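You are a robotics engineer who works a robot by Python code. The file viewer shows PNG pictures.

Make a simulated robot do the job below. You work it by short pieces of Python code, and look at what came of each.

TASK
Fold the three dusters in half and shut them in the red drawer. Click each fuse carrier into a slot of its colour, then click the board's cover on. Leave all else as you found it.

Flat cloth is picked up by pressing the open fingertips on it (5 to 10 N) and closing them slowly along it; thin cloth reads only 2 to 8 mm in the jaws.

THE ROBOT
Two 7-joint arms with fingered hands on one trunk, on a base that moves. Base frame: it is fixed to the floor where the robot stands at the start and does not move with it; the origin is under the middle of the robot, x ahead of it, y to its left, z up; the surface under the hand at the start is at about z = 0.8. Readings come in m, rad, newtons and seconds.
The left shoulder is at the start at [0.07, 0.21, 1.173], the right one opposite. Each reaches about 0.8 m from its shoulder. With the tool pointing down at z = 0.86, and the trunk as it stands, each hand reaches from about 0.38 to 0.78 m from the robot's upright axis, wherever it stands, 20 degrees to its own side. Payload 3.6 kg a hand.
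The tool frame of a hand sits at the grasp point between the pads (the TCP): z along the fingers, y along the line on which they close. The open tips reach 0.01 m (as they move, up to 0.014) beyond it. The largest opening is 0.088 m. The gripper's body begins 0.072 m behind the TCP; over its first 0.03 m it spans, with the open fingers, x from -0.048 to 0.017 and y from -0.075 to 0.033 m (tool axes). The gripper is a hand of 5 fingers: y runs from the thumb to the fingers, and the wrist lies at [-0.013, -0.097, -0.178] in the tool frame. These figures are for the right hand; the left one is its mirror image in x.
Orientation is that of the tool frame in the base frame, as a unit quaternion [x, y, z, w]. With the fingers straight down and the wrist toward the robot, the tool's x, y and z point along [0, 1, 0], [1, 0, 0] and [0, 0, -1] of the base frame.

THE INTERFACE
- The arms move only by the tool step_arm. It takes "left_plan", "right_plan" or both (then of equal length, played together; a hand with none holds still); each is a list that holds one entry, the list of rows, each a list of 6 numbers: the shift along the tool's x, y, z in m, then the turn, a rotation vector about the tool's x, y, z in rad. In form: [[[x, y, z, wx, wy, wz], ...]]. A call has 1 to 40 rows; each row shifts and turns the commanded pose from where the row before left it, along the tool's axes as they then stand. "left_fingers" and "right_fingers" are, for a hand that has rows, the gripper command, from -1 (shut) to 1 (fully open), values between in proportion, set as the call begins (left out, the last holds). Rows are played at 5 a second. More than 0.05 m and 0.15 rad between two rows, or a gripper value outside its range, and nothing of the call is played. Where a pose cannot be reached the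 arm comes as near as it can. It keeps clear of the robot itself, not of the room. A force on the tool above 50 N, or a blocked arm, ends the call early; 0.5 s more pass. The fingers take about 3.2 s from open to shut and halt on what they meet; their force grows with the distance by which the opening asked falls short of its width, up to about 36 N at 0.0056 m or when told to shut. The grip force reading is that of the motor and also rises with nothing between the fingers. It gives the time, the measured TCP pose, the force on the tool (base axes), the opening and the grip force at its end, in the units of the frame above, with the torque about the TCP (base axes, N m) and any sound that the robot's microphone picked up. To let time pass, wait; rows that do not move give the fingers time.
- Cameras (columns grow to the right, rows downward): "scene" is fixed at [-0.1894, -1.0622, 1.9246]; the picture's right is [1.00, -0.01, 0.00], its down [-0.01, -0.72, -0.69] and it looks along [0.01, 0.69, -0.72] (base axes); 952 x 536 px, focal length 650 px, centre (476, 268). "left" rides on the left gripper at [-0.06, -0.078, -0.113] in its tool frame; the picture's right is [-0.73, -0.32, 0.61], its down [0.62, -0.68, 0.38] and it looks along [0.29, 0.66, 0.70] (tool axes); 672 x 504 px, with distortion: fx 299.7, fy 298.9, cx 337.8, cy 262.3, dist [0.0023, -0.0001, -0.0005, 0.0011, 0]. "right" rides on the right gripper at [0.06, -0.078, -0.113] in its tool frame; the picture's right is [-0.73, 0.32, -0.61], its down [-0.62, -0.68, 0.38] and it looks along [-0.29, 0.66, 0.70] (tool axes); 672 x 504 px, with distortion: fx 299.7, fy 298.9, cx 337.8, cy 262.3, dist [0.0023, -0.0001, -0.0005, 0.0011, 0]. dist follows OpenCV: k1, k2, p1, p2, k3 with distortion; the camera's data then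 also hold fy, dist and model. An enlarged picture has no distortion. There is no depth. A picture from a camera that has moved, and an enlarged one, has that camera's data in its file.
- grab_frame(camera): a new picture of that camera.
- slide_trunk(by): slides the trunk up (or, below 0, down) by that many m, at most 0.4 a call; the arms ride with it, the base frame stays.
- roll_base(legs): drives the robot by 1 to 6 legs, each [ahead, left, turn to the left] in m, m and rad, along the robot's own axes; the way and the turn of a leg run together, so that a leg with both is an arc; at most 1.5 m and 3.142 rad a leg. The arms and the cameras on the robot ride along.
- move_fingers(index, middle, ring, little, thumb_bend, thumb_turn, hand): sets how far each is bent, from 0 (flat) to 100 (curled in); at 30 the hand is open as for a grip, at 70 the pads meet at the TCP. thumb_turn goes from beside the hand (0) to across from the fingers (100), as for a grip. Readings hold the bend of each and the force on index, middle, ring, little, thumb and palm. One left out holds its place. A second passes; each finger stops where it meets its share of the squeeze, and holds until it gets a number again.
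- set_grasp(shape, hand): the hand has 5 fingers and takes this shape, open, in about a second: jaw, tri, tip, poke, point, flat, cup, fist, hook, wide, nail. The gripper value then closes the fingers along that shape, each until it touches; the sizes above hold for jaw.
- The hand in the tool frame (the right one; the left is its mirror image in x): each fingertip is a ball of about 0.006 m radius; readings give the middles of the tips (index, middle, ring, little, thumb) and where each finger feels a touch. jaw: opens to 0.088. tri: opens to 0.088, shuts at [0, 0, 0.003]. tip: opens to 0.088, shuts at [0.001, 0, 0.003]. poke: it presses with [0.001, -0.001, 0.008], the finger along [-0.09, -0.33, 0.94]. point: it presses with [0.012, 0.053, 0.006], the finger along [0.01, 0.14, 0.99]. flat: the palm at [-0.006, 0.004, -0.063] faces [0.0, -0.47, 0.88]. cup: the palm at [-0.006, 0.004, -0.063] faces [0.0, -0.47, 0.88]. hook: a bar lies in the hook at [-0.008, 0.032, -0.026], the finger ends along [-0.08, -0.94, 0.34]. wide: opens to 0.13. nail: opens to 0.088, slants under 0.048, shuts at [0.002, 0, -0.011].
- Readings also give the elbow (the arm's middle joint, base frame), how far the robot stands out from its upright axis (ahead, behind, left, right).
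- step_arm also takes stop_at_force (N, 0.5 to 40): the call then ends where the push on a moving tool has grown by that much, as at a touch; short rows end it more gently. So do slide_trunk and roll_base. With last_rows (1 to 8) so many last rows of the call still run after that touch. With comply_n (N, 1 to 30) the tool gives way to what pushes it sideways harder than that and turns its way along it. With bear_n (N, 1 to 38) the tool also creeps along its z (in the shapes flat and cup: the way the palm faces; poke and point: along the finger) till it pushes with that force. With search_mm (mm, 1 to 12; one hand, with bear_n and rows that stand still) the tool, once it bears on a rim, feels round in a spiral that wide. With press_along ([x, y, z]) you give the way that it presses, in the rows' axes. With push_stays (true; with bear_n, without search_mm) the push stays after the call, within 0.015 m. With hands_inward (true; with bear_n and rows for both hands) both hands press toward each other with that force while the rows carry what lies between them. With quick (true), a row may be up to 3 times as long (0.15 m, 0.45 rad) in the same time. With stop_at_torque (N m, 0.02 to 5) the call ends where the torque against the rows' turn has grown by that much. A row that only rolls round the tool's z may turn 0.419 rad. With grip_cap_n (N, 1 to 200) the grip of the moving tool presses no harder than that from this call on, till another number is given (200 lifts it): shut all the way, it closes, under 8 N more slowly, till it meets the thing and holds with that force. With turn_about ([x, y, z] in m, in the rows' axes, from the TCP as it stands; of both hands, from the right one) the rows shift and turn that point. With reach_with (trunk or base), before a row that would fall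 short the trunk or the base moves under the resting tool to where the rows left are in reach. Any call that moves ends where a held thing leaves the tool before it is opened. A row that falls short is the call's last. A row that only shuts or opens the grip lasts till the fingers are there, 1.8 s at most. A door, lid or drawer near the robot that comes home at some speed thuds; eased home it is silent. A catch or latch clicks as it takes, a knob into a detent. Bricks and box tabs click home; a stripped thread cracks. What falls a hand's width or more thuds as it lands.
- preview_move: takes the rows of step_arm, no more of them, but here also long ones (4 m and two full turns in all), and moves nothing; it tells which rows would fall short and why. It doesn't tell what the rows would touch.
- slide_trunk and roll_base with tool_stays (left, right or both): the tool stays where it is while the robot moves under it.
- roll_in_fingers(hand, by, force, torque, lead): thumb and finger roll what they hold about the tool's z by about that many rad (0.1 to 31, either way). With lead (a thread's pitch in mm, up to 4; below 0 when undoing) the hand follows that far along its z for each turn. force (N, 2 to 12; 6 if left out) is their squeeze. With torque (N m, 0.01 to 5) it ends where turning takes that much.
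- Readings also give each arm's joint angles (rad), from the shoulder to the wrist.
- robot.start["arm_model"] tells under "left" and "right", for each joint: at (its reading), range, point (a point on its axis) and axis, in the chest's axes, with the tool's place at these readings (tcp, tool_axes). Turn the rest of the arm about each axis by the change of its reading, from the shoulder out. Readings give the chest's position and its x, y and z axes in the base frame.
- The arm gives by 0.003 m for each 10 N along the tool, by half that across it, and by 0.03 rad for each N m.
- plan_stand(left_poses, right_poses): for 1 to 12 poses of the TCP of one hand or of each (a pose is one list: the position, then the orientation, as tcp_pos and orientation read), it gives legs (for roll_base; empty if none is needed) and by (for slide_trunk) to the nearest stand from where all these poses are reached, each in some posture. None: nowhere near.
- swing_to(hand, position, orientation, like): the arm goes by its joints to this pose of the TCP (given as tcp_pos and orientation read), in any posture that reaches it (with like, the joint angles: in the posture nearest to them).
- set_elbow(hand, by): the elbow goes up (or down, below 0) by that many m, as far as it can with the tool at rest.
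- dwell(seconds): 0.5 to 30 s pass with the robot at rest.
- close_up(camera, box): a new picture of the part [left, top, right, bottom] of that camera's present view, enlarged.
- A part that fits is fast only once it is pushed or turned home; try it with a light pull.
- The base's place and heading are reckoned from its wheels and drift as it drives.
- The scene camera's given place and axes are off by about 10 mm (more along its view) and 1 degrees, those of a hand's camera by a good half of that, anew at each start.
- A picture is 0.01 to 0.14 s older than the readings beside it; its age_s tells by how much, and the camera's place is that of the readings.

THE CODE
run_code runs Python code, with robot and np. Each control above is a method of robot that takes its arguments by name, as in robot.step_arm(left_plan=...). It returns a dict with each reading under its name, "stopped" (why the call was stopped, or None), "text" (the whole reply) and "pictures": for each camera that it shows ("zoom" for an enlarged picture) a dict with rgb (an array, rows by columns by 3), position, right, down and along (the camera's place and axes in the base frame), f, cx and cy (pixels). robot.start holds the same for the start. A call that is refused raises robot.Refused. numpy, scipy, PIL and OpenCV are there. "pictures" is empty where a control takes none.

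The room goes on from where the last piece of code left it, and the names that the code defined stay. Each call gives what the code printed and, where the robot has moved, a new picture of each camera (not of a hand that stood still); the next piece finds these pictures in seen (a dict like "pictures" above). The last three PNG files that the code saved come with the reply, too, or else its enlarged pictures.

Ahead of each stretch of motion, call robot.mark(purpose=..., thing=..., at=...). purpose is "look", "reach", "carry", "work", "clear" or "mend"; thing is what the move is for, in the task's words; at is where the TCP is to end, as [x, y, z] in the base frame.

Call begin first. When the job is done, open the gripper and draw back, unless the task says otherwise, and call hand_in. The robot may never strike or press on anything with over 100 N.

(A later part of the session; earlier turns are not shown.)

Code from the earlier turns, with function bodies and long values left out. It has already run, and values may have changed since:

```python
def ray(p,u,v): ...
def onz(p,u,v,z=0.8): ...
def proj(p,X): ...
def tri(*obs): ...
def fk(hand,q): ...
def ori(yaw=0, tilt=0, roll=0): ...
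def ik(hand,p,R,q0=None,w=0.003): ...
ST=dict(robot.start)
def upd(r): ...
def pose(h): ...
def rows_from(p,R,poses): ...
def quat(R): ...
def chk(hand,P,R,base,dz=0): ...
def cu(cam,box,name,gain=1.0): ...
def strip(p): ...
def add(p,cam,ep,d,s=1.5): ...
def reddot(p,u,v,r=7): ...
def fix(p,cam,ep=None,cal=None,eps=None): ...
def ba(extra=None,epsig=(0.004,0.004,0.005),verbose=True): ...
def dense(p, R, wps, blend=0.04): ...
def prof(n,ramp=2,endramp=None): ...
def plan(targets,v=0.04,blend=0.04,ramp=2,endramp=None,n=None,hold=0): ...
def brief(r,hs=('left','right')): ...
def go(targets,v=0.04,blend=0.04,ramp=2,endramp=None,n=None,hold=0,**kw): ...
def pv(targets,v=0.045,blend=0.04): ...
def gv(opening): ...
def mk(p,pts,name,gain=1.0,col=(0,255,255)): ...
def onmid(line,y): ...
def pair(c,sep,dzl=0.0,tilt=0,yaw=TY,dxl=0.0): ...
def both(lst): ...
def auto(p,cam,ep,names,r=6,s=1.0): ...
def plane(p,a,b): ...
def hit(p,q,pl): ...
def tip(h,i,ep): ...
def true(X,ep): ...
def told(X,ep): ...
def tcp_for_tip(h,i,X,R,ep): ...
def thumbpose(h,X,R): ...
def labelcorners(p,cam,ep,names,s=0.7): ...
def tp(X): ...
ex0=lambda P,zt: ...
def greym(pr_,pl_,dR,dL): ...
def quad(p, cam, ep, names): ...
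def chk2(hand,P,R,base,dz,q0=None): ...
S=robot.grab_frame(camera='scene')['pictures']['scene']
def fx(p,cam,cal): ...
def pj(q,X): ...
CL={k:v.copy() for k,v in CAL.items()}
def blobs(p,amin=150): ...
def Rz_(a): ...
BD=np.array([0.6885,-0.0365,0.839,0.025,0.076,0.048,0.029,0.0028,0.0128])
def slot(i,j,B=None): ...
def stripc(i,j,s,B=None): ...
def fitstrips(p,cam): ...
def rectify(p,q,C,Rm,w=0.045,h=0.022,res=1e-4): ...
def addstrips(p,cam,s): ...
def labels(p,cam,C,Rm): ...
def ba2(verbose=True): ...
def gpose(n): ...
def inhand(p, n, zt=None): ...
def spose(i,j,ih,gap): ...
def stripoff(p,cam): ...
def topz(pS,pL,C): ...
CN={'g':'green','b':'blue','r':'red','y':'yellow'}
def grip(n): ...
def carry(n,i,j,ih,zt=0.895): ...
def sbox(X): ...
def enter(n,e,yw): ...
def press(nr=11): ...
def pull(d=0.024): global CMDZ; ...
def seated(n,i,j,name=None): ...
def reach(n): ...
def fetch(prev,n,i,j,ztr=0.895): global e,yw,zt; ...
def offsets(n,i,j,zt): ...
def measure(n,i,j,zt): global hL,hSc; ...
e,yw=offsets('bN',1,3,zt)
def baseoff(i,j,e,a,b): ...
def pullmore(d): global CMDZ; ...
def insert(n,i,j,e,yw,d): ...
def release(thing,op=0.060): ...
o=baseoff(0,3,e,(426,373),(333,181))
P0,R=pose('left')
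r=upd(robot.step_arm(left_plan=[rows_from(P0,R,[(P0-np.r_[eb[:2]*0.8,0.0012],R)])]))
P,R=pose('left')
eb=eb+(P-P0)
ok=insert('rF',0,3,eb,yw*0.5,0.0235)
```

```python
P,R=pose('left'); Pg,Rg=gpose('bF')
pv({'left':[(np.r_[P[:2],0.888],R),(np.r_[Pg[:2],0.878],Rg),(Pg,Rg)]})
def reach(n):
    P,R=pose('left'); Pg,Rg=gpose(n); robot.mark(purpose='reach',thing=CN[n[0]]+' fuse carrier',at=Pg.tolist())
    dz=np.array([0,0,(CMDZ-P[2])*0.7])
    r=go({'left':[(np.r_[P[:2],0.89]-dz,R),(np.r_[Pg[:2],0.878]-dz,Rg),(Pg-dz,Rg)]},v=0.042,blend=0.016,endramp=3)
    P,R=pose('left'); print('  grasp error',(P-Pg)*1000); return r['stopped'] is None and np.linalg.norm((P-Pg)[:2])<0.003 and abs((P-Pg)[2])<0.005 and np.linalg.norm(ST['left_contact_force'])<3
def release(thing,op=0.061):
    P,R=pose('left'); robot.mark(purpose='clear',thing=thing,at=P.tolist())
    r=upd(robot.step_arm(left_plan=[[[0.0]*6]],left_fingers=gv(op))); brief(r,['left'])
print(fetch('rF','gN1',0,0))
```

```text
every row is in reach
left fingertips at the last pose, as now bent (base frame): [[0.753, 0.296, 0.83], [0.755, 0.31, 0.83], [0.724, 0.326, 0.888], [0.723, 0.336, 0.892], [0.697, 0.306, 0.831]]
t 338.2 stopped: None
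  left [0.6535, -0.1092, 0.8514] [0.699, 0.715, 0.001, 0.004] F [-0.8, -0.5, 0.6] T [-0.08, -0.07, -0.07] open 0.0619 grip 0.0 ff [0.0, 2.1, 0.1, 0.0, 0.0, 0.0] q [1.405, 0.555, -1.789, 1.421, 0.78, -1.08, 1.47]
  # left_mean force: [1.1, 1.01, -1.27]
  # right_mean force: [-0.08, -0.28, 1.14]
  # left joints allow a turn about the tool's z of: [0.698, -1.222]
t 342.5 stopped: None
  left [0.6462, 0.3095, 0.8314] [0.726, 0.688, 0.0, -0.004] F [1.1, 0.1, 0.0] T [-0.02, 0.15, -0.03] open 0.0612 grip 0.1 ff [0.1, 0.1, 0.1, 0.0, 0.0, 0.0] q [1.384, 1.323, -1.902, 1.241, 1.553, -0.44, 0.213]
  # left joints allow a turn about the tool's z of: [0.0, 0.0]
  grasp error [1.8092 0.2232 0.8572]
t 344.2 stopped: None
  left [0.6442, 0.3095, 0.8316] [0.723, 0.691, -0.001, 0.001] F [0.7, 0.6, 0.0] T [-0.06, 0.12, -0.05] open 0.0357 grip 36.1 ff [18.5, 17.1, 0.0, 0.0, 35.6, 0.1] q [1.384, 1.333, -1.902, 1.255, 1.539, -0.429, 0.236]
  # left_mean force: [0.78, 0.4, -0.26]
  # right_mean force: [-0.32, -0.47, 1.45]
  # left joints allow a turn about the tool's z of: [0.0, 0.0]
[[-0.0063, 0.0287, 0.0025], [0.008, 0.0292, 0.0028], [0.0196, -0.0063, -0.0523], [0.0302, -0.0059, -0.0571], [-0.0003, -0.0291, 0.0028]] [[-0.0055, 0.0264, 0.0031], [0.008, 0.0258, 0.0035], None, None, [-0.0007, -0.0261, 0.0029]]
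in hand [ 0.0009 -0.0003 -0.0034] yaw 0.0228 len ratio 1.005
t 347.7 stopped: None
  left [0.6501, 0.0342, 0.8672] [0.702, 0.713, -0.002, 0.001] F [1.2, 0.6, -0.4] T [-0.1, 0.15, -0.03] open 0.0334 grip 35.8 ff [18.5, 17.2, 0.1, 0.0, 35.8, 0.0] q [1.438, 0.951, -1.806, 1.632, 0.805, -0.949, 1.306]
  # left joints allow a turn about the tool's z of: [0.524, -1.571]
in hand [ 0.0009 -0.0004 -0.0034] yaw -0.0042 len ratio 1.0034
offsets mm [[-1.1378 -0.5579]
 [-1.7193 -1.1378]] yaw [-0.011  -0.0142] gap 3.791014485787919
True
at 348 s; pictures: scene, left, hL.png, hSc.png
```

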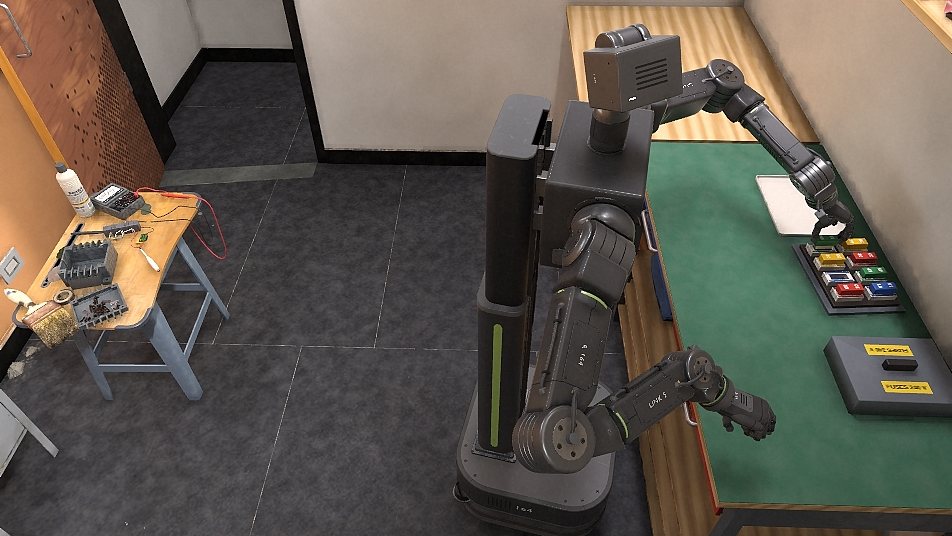

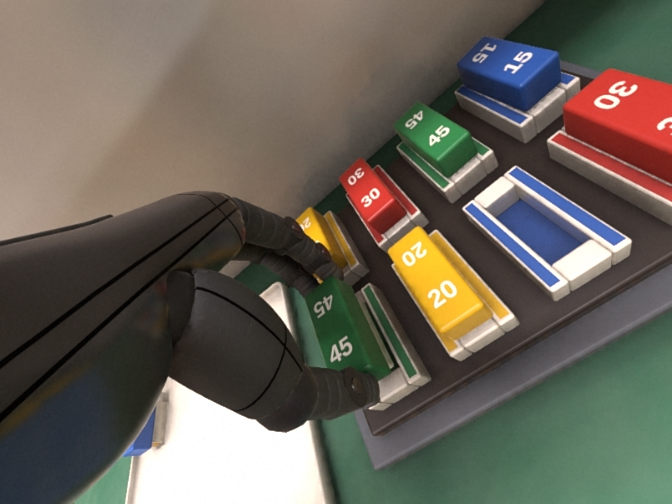

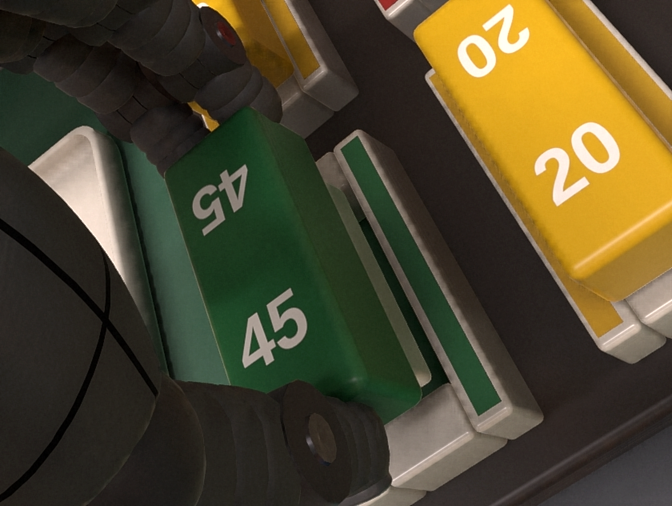

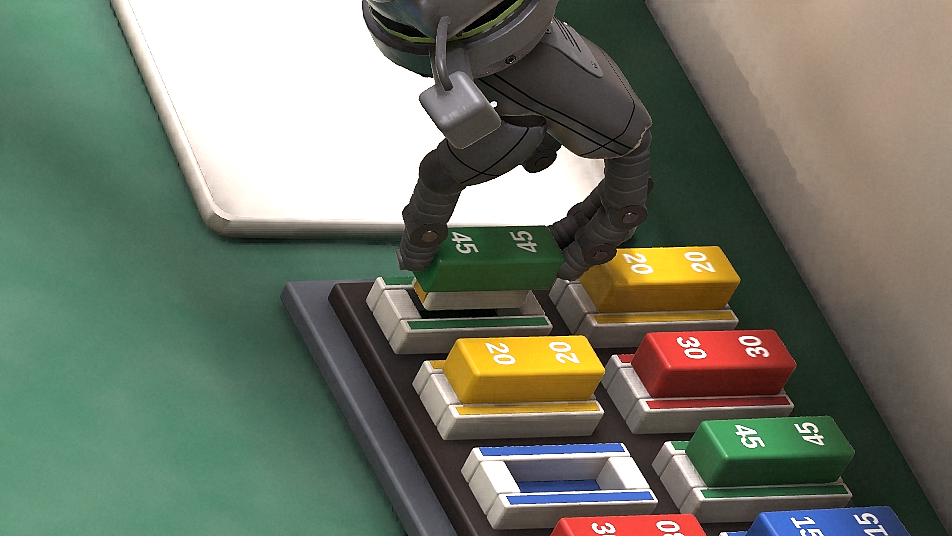

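```python
o=baseoff(0,0,e,(429,382),(337,187))
eb=np.r_[e[0]+0.0001,0.35*e[1]+0.65*(o[1]-0.0001),e[2]]
ok=insert('gN1',0,0,eb,yw*0.5,0.024); print(ok)
def release(thing,op=0.060):
    P,R=pose('left'); robot.mark(purpose='clear',thing=thing,at=P.tolist())
    r=upd(robot.step_arm(left_plan=[[[0.0]*6]],left_fingers=gv(op))); brief(r,['left'])
if ok: print(fetch('gN1','bF',0,2))
```

```text
base offset mm [-1.007   0.3381] top [-1.4286 -0.8479]
t 348.9 stopped: None
  left [0.6517, 0.0346, 0.8609] [0.698, 0.716, -0.001, 0.001] F [0.3, 0.0, 1.8] T [-0.06, 0.08, -0.02] open 0.0334 grip 36.2 ff [18.5, 17.1, 0.0, 0.0, 36.0, 0.1] q [1.422, 0.941, -1.805, 1.611, 0.796, -0.942, 1.316]
  # left joints allow a turn about the tool's z of: [0.524, -1.571]
  short of depth by 1.6910144857879006
t 351.3 stopped: None
  left [0.6524, 0.0341, 0.8481] [0.697, 0.717, 0.005, 0.006] F [2.1, 3.1, 35.0] T [-0.06, 0.15, 0.11] open 0.0357 grip 36.2 ff [20.0, 19.2, 0.1, 0.0, 38.1, 0.0] q [1.379, 0.918, -1.799, 1.569, 0.754, -0.915, 1.339]
  # left_mean force: [1.5, 1.43, 23.43]
  # right_mean force: [-0.13, -0.07, 1.41]
  # left joints allow a turn about the tool's z of: [0.524, -1.571]
  # heard: snap
t 352.5 stopped: None
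  left [0.6525, 0.0348, 0.8506] [0.697, 0.718, 0.002, 0.003] F [1.8, -0.7, -4.5] T [-0.11, -0.06, 0.01] open 0.0353 grip 35.7 ff [19.2, 17.0, 0.0, 0.0, 34.8, 0.1] q [1.386, 0.937, -1.785, 1.604, 0.757, -0.941, 1.335]
  # left joints allow a turn about the tool's z of: [0.524, -1.571]
  seat gN1 {'A': [0.13, 0.14]}
True
t 354.7 stopped: None
  left [0.6516, 0.0347, 0.8518] [0.697, 0.717, 0.003, 0.002] F [0.1, 0.1, 1.4] T [-0.04, 0.08, -0.01] open 0.0604 grip 0.0 ff [0.0, 1.5, 0.0, 0.0, 0.0, 0.0] q [1.386, 0.935, -1.785, 1.602, 0.757, -0.941, 1.333]
  # left_mean force: [1.24, 0.08, -0.06]
  # right_mean force: [-0.17, -0.37, 1.49]
  # left joints allow a turn about the tool's z of: [0.524, -1.571]
t 358.3 stopped: None
  left [0.7257, 0.3052, 0.8294] [0.726, 0.688, -0.002, 0.0] F [0.7, -0.4, -0.3] T [-0.01, 0.08, 0.02] open 0.0593 grip 0.0 ff [0.1, 0.0, 0.0, 0.0, 0.1, 0.0] q [1.215, 0.984, -1.595, 0.639, 1.894, -0.592, -0.272]
  # left joints allow a turn about the tool's z of: [0.0, 0.0]
  grasp error [ 1.4825 -0.1669 -1.1428]
t 359.9 stopped: None
  left [0.7234, 0.3053, 0.8308] [0.726, 0.688, -0.002, 0.0] F [0.9, -0.2, -0.9] T [-0.02, 0.08, -0.02] open 0.0365 grip 36.3 ff [17.8, 17.2, 0.1, 0.0, 35.0, 0.0] q [1.22, 1.004, -1.606, 0.675, 1.878, -0.585, -0.246]
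  # left_mean force: [0.75, -0.46, -0.83]
  # right_mean force: [-0.23, -0.49, 1.47]
  # left joints allow a turn about the tool's z of: [0.0, 0.0]
[[-0.0053, 0.0292, 0.0033], [0.0086, 0.0296, 0.0028], [0.021, -0.0057, -0.0522], [0.03, -0.0065, -0.0569], [-0.0009, -0.0283, 0.0033]] [[-0.0055, 0.0263, 0.003], [0.008, 0.0258, 0.0031], None, None, [-0.0011, -0.0263, 0.0032]]
in hand [ 0.0011  0.     -0.0042] yaw 0.0389 len ratio 1.0088
t 363.9 stopped: None
  left [0.6543, -0.062, 0.8655] [0.7, 0.714, 0.001, -0.001] F [0.8, 0.2, -0.2] T [-0.06, 0.1, 0.0] open 0.0331 grip 36.7 ff [17.3, 18.6, 0.0, 0.1, 36.1, 0.0] q [1.436, 0.696, -1.78, 1.525, 0.803, -1.075, 1.408]
  # left joints allow a turn about the tool's z of: [0.698, -1.222]
in hand [ 0.002  -0.0001 -0.0042] yaw -0.0362 len ratio 1.008
offsets mm [[ 1.2042  0.4385]
 [ 0.9318 -0.1192]] yaw [-0.0387 -0.0385] gap 2.8998025378906
True
at 364 s; pictures: scene, left, hL.png, hSc.png
```

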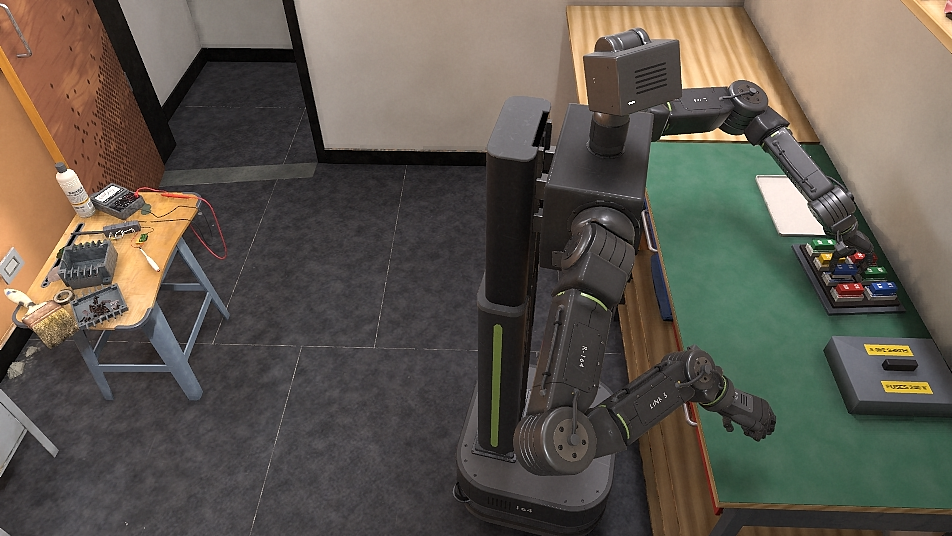

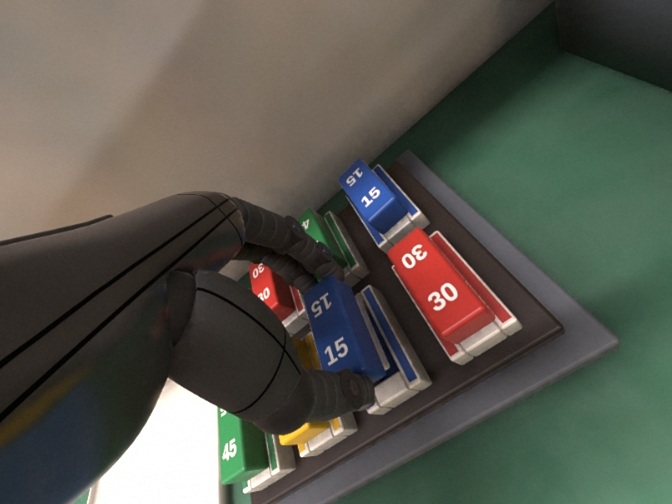

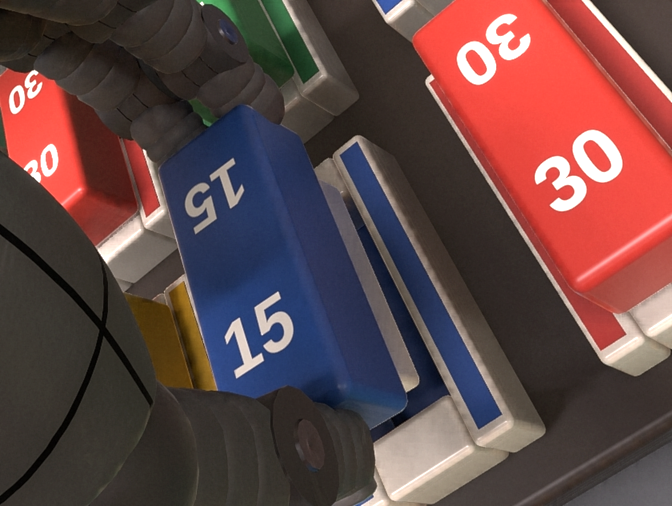

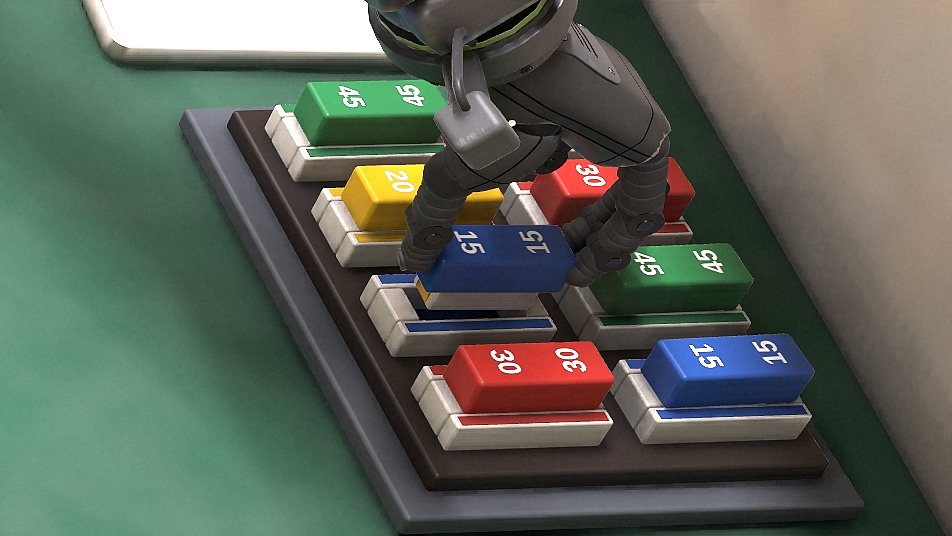

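```python
o=baseoff(0,2,e,(417,385),(330,186))
eb=np.r_[e[0]+0.0001,0.35*e[1]+0.65*(o[1]-0.0001),e[2]]
ok=insert('bF',0,2,eb,yw*0.9,0.024); print(ok)
hSc=cu('scene',sbox(slot(0,2)+[0.03,0,0.015]),'hSc',1.3)
```

```text
base offset mm [1.3849 1.4894] top [1.068  0.1597]
t 365.1 stopped: None
  left [0.6532, -0.0616, 0.8598] [0.687, 0.727, 0.002, -0.002] F [0.7, 1.4, 2.4] T [0.02, 0.1, 0.02] open 0.0334 grip 36.2 ff [18.6, 17.8, 0.0, 0.0, 36.4, 0.0] q [1.422, 0.684, -1.778, 1.515, 0.789, -1.096, 1.447]
  # left joints allow a turn about the tool's z of: [0.698, -1.222]
  short of depth by 1.3998025378905155
t 367.7 stopped: None
  left [0.6534, -0.0643, 0.8515] [0.686, 0.727, 0.006, 0.005] F [0.9, 0.6, 36.3] T [-0.01, 0.06, 0.01] open 0.0357 grip 36.3 ff [17.8, 21.6, 0.0, 0.0, 38.5, 0.1] q [1.391, 0.667, -1.772, 1.482, 0.756, -1.073, 1.457]
  # left_mean force: [0.96, 1.32, 26.82]
  # right_mean force: [0.01, -0.41, 1.36]
  # left joints allow a turn about the tool's z of: [0.698, -1.222]
no snap
False
at 368 s; pictures: scene, right, left, hSc.png
```

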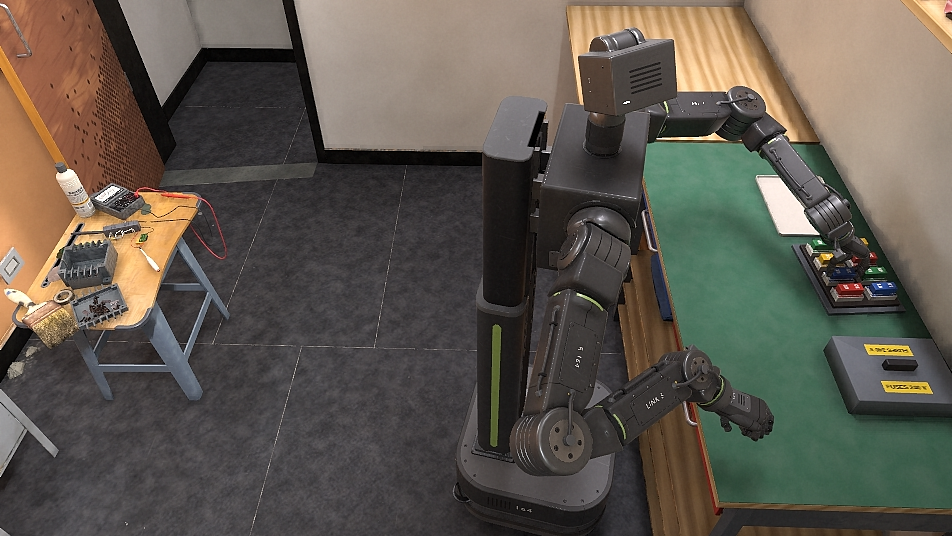

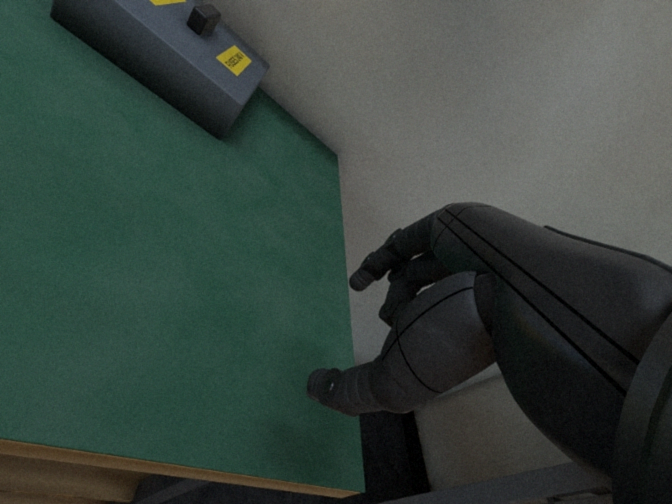

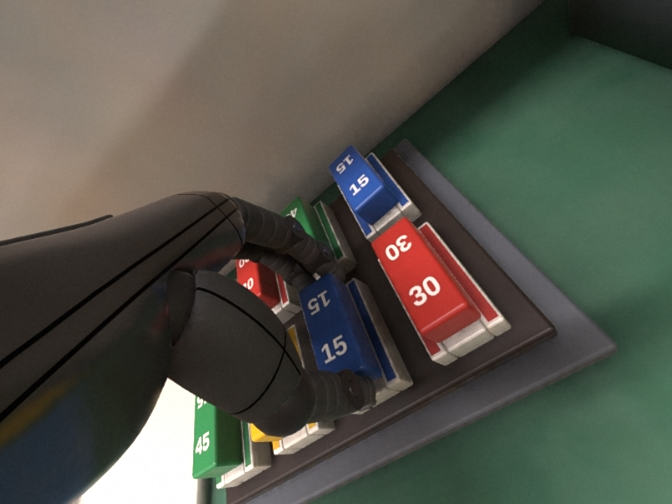

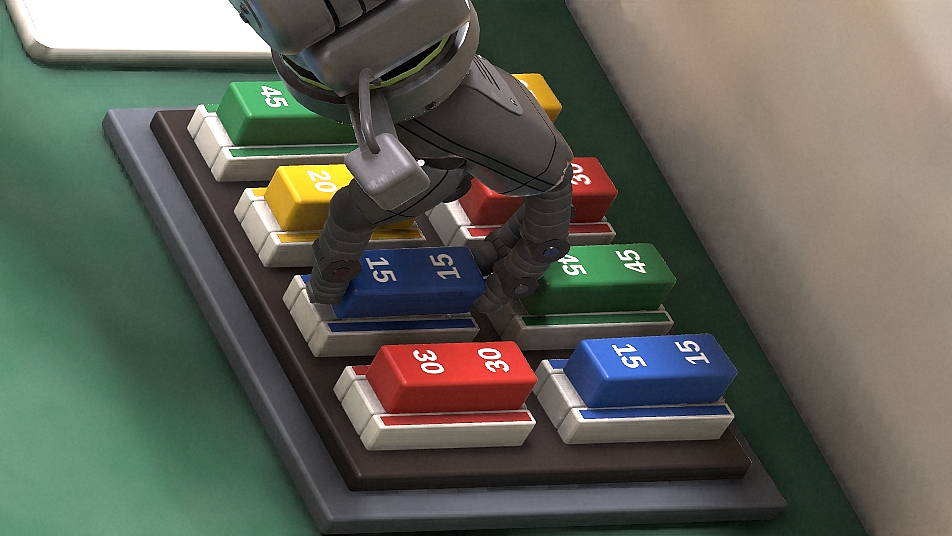

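```python
P,R=pose('left')
rows=[list(R.T@np.array(v))+[0,0,0] for v in ([0,0.0015,-0.001],[0,0.001,-0.0015],[0,0,-0.0015],[0,0,0],[0,0,0])]
r=upd(robot.step_arm(left_plan=[rows])); brief(r,['left'])
hSc=cu('scene',sbox(slot(0,2)+[0.03,0,0.015]),'hSc',1.3)
```

```text
t 368.8 stopped: None
  left [0.6535, -0.0637, 0.8501] [0.687, 0.726, 0.006, 0.008] F [2.5, -3.0, 40.5] T [-0.04, -0.01, -0.02] open 0.0357 grip 36.3 ff [18.3, 21.8, 0.1, 0.1, 38.0, 0.0] q [1.386, 0.672, -1.77, 1.482, 0.749, -1.065, 1.459]
  # left_mean force: [2.52, -2.83, 40.45]
  # right_mean force: [-0.01, -0.24, 1.45]
  # left joints allow a turn about the tool's z of: [0.698, -1.396]
at 369 s; pictures: scene, hSc.png
```

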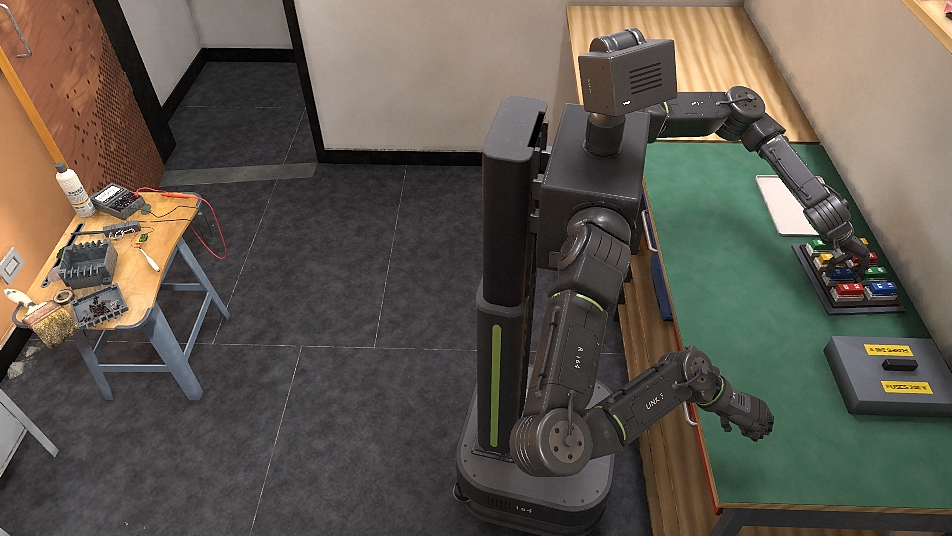

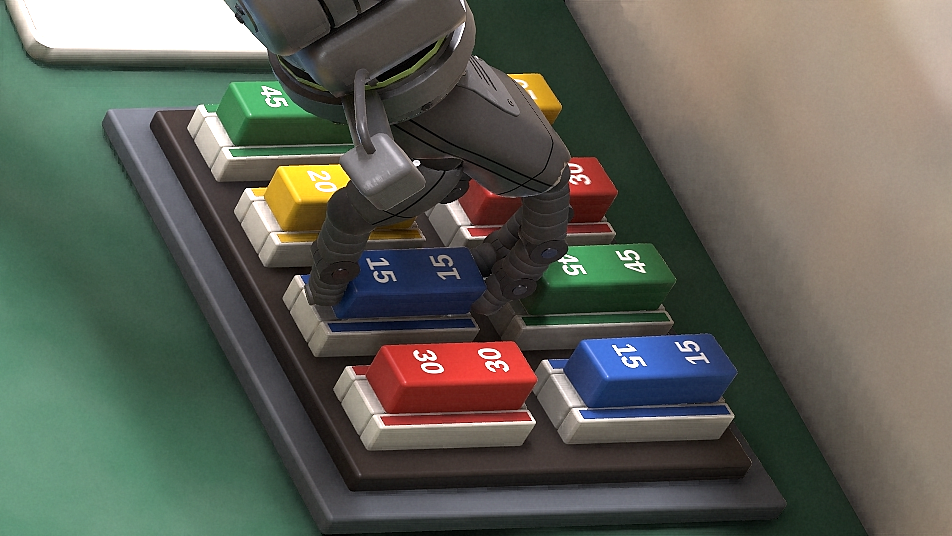

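```python
hL=cu('left',[250,240,474,408],'hL',1.5)
c=pj(fx(S,'scene',CL),slot(0,2)+[0,0,0.012])[0]
zS=cu('scene',[int(c[0]-32),int(c[1]-18),int(c[0]+32),int(c[1]+18)],'zS',1.6)
print(slot(0,2),ST['left_fingertips'],ST['left_touch'])
q=fx(hSc,'scene',CL); C=slot(0,2)+[0,-0.002,0.021]
o=labels(hSc,'scene',C,Rz_(BD[3]))
for z in (0.018,0.020,0.021,0.022): print(z,[np.round((onz(q,*v[0],BD[2]+z)-slot(0,2))[:2]*1000,2) for v in o.values()])
qL=fx(hL,'left',CL); oL=labels(hL,'left',C,Rz_(BD[3])); so=stripoff(hL,'left')
for z in (0.018,0.020,0.021,0.022): print(z,[np.round((onz(qL,*v[0],BD[2]+z)-slot(0,2))[:2]*1000,2) for v in oL.values()])
```

```text
[ 0.653  -0.0604  0.8368] [[-0.0083, 0.0287, 0.0033], [0.0071, 0.0283, 0.0018], [0.0209, -0.0039, -0.0547], [0.0311, -0.004, -0.0595], [0.0027, -0.0288, 0.0015]] [[-0.0077, 0.0251, 0.0024], [0.0064, 0.0261, 0.0023], None, None, [0.002, -0.0258, 0.0018]]
0.018 [array([-9.73, -0.76]), array([15.46,  0.93])]
0.02 [array([-11.28,  -2.64]), array([13.86, -0.96])]
0.021 [array([-12.05,  -3.58]), array([13.06, -1.9 ])]
0.022 [array([-12.83,  -4.52]), array([12.27, -2.84])]
0.018 [array([-10.2 ,  -1.61]), array([15.99,  0.14])]
0.02 [array([-11.35,  -2.9 ]), array([14.31, -1.18])]
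0.021 [array([-11.93,  -3.54]), array([13.48, -1.84])]
0.022 [array([-12.51,  -4.18]), array([12.64, -2.5 ])]
at 369 s; pictures: hL.png, zS.png
```

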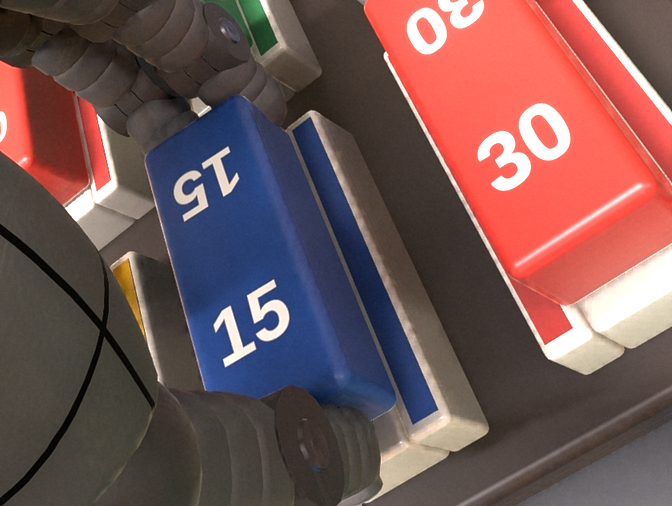

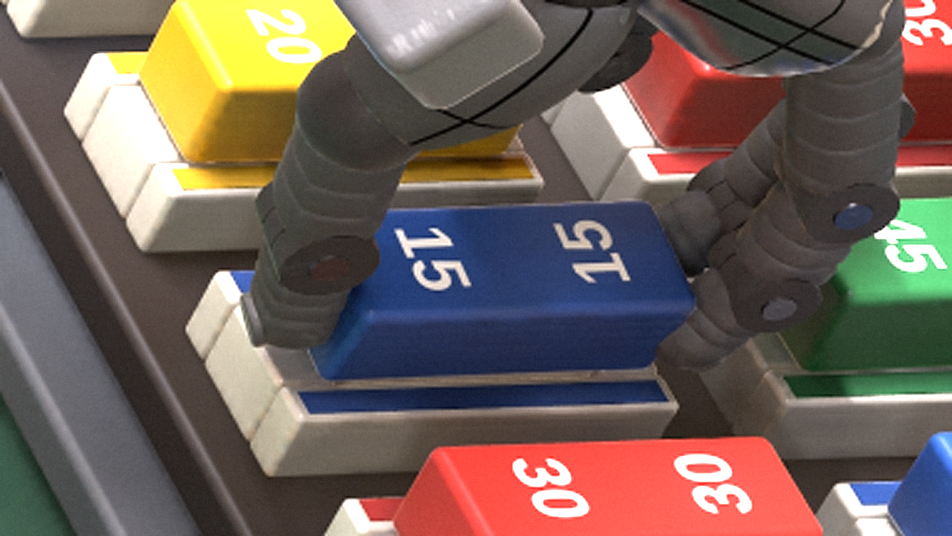

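```python
P,R=pose('left'); robot.mark(purpose='mend',thing='blue fuse carrier',at=(slot(0,2)+[0,0,0.018]).tolist())
rows=[list(R.T@np.array(v))+[0,0,0] for v in ([0,0,0.007],[0,0,0.008],[0,-0.0005,0.006],[0,0,0])]
r=upd(robot.step_arm(left_plan=[rows])); brief(r,['left'])
hL=cu('left',[250,240,474,408],'hL',1.5)
zS=cu('scene',[int(c[0]-32),int(c[1]-18),int(c[0]+32),int(c[1]+18)],'zS',1.6)
def lean():
    C=slot(0,2)+[0,-0.001,0.022]
    for p,cam in ((zS,'scene'),(hL,'left')):
        q=fx(p,cam,CL); o=labels(p,cam,C,Rz_(BD[3]))
        for z in (0.018,0.021,0.023,0.025): print(cam,z,[np.round((onz(q,*v[0],BD[2]+z)-slot(0,2))[:2]*1000,2) for v in o.values()])
lean()
```

```text
t 369.8 stopped: None
  left [0.6539, -0.063, 0.8528] [0.688, 0.726, 0.002, 0.001] F [1.6, -3.2, 5.8] T [-0.04, 0.03, -0.03] open 0.0357 grip 35.8 ff [18.1, 18.5, 0.0, 0.1, 36.3, 0.1] q [1.395, 0.681, -1.759, 1.503, 0.766, -1.087, 1.445]
  # left joints allow a turn about the tool's z of: [0.698, -1.222]
scene 0.018 [array([-8.62,  0.17]), array([16.26,  1.64])]
scene 0.021 [array([-10.95,  -2.65]), array([13.86, -1.18])]
scene 0.023 [array([-12.5 ,  -4.53]), array([12.26, -3.06])]
scene 0.025 [array([-14.05,  -6.41]), array([10.67, -4.95])]
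left 0.018 [array([-9.43, -0.39]), array([16.61,  1.15])]
left 0.021 [array([-11.09,  -2.28]), array([14.22, -0.78])]
left 0.023 [array([-12.19,  -3.54]), array([12.62, -2.06])]
left 0.025 [array([-13.29,  -4.8 ]), array([11.03, -3.35])]
at 370 s; pictures: scene, right, hL.png, zS.png
```

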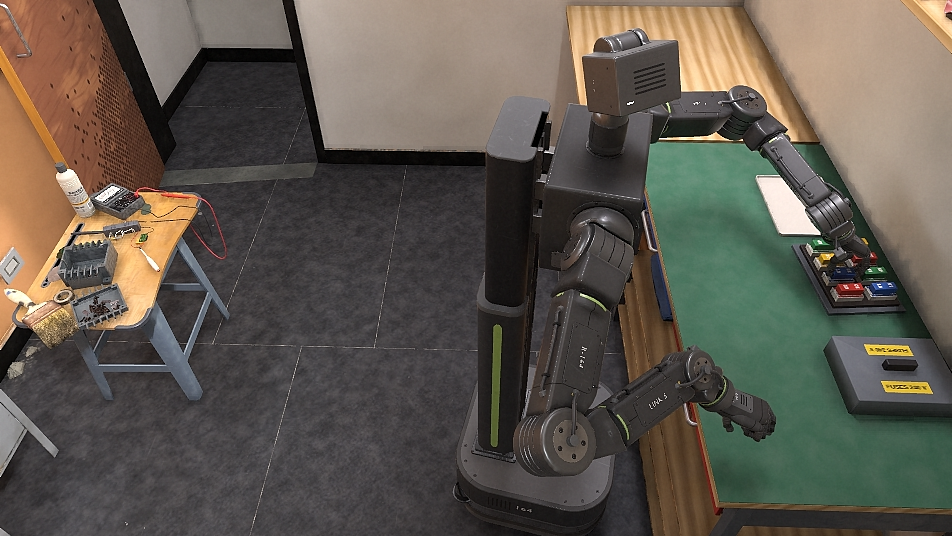

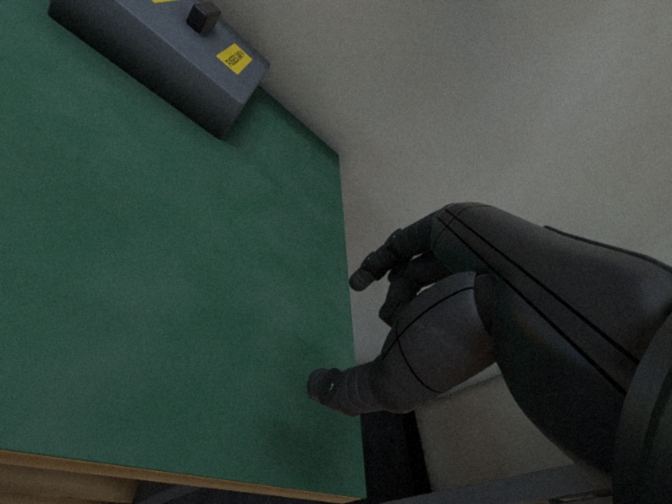

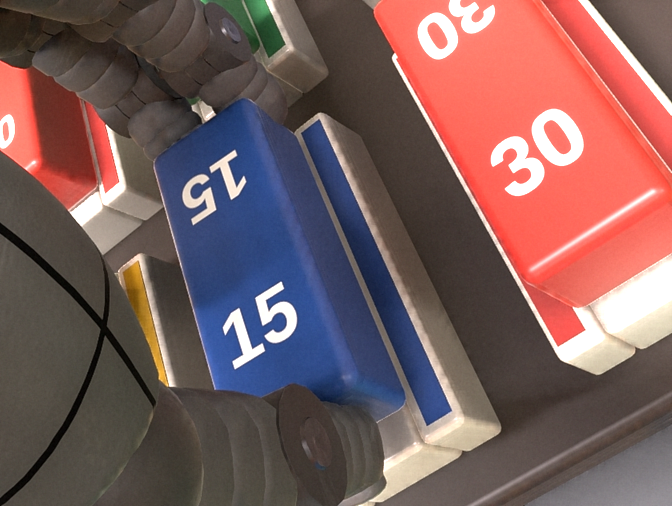

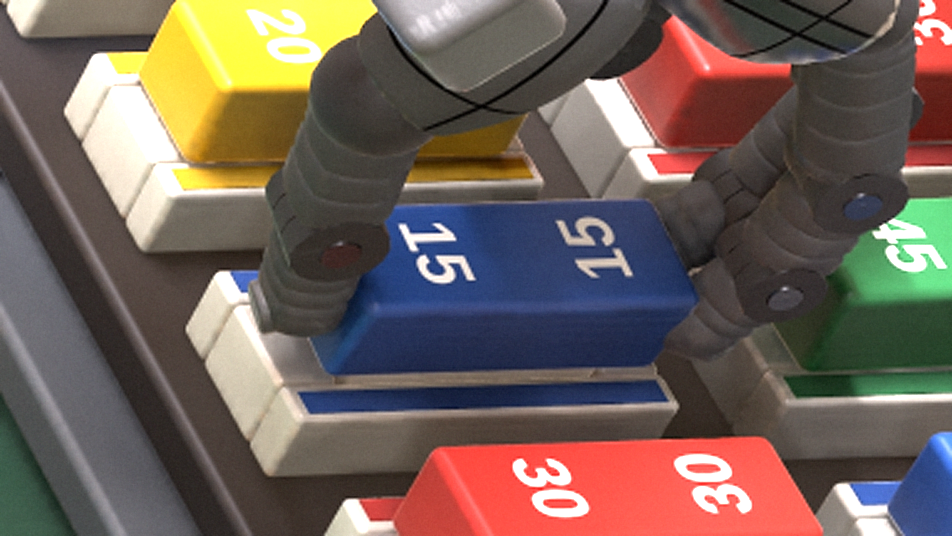

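```python
r=upd(robot.step_arm(left_plan=[[[0,0,-0.001,0,-0.045,0],[0,0,0,0,-0.04,0]]])); brief(r,['left'])
hL=robot.close_up(camera='left',box=[250,240,474,408])['pictures']['zoom']
zS=cu('scene',[int(c[0]-32),int(c[1]-18),int(c[0]+32),int(c[1]+18)],'zS0',1.6); lean()
P,R=pose('left'); dn=R.T@np.array([0,0.06,-1.0]); dn/=np.linalg.norm(dn)
robot.mark(purpose='work',thing='blue fuse carrier',at=(slot(0,2)+[0,0,0.012]).tolist())
r=upd(robot.step_arm(left_plan=[[[0.0]*6]*10],bear_n=38,press_along=dn.tolist())); brief(r,['left'])
zS=cu('scene',[int(c[0]-32),int(c[1]-18),int(c[0]+32),int(c[1]+18)],'zS',1.6)
```

```text
t 370.6 stopped: None
  left [0.6539, -0.0616, 0.8535] [0.688, 0.725, -0.025, 0.028] F [1.1, -2.2, 5.0] T [0.01, 0.04, 0.03] open 0.0357 grip 35.7 ff [17.9, 18.4, 0.1, 0.1, 35.6, 0.0] q [1.375, 0.723, -1.735, 1.525, 0.766, -1.023, 1.463]
  # left joints allow a turn about the tool's z of: [0.698, -1.396]
scene 0.018 [array([-7.81,  2.66]), array([16.88,  3.93])]
scene 0.021 [array([-10.14,  -0.17]), array([14.48,  1.1 ])]
scene 0.023 [array([-11.69,  -2.05]), array([12.88, -0.79])]
scene 0.025 [array([-13.25,  -3.94]), array([11.28, -2.68])]
left 0.018 [array([-8.78,  1.39]), array([17.16,  2.77])]
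left 0.021 [array([-10.37,  -0.18]), array([14.87,  1.15])]
left 0.023 [array([-11.43,  -1.23]), array([13.34,  0.08])]
left 0.025 [array([-12.49,  -2.28]), array([11.81, -0.99])]
t 372.9 stopped: None
  left [0.6536, -0.061, 0.8464] [0.688, 0.724, -0.024, 0.036] F [2.9, 0.1, 37.5] T [-0.03, 0.15, 0.02] open 0.0357 grip 36.2 ff [18.7, 19.9, 0.1, 0.1, 37.3, 0.0] q [1.347, 0.717, -1.728, 1.499, 0.738, -0.993, 1.47]
  # left_mean force: [2.04, -0.31, 26.53]
  # right_mean force: [0.03, -0.13, 1.47]
  # left joints allow a turn about the tool's z of: [0.698, -1.396]
  # heard: snap
at 373 s; pictures: scene, right, left, zS0.png, zS.png
```

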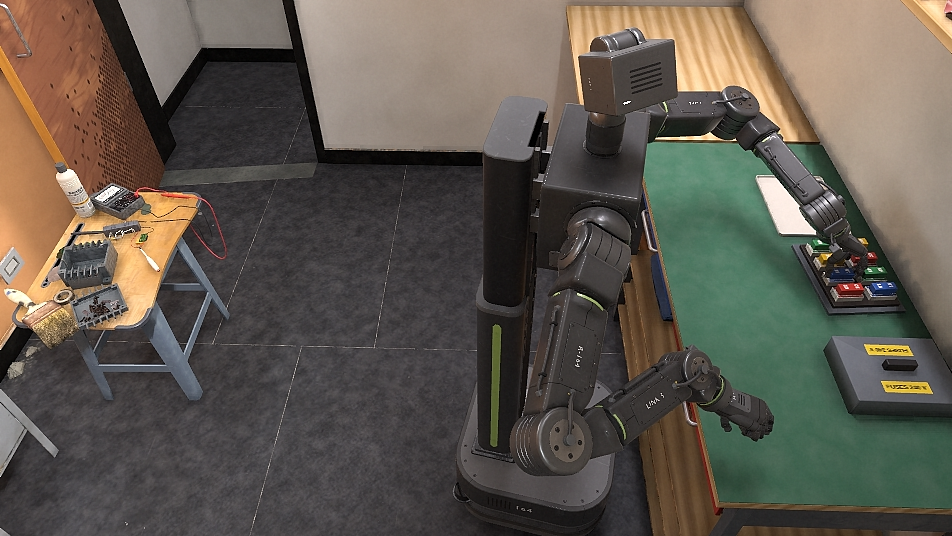

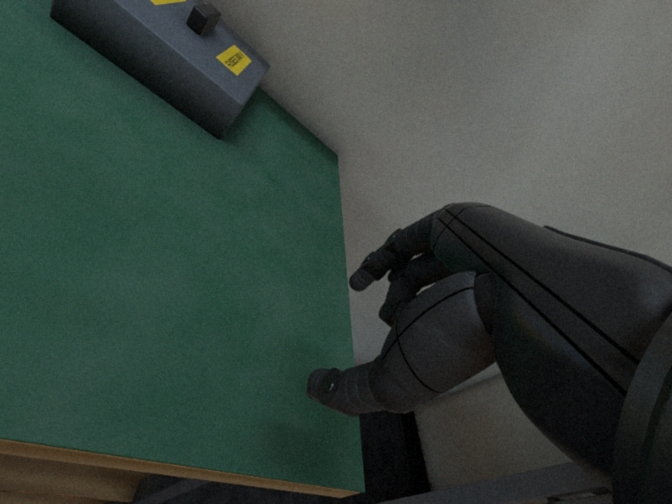

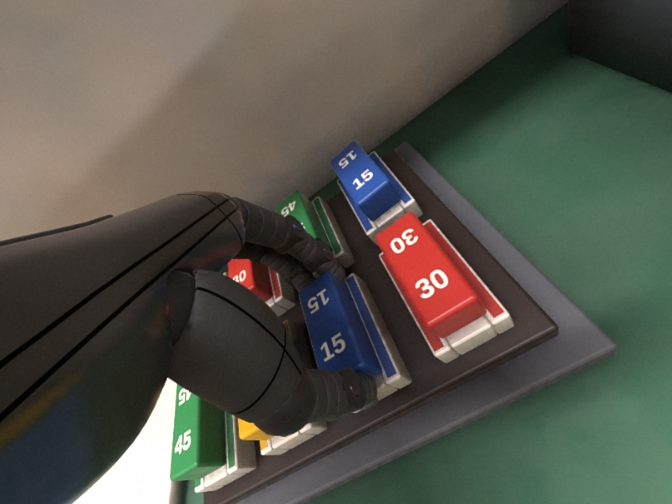

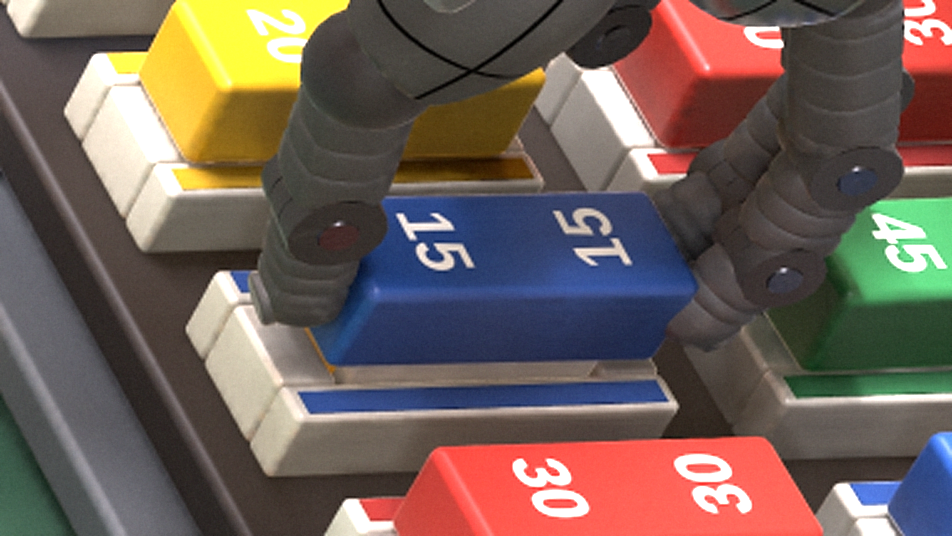

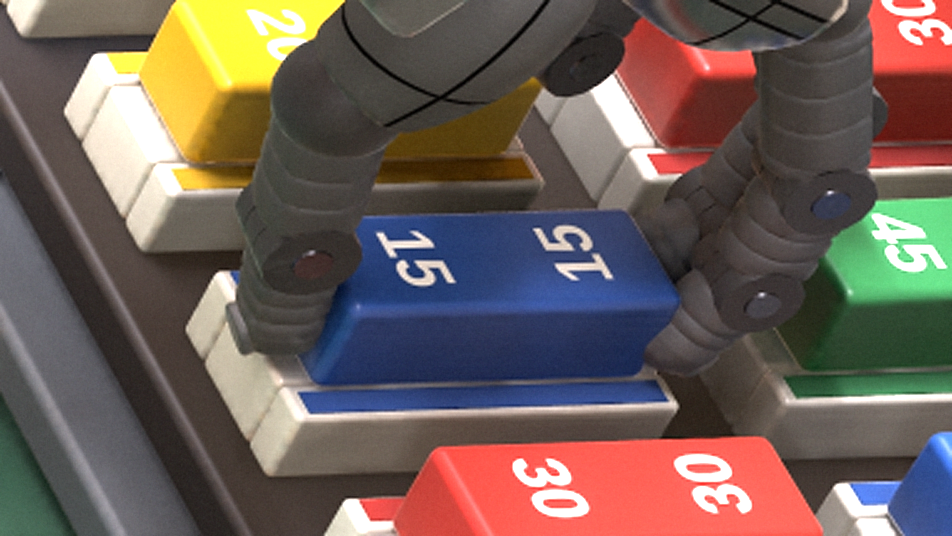

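```python
d=0.025
r=upd(robot.step_arm(left_plan=[[list(-dn*d*f)+[0,0,0] for f in (0.3,0.35,0.25,0.1,0)]])); brief(r,['left'])
P,R=pose('left'); CMDZ=P[2]-ST['left_contact_force'][2]/1750
seated('bF',0,2)
cvS2=cu('scene',[792,325,952,425],'cvS2',1.5)
cvL2=cu('left',[520,0,672,114],'cvL2',2.0)
cvR2=cu('right',[40,0,290,150],'cvR2',1.8)
```

```text
t 374.0 stopped: None
  left [0.6538, -0.061, 0.8489] [0.688, 0.725, -0.025, 0.031] F [0.6, -0.5, -3.5] T [-0.03, -0.04, 0.0] open 0.0334 grip 36.4 ff [17.7, 17.8, 0.1, 0.0, 36.1, 0.1] q [1.353, 0.728, -1.716, 1.529, 0.742, -1.023, 1.466]
  # left joints allow a turn about the tool's z of: [0.698, -1.396]
  seat bF {'A': [0.25, 0.05], 'B': [0.08, 0.01]}
at 374 s; pictures: scene, right, cvS2.png, cvL2.png, cvR2.png
```

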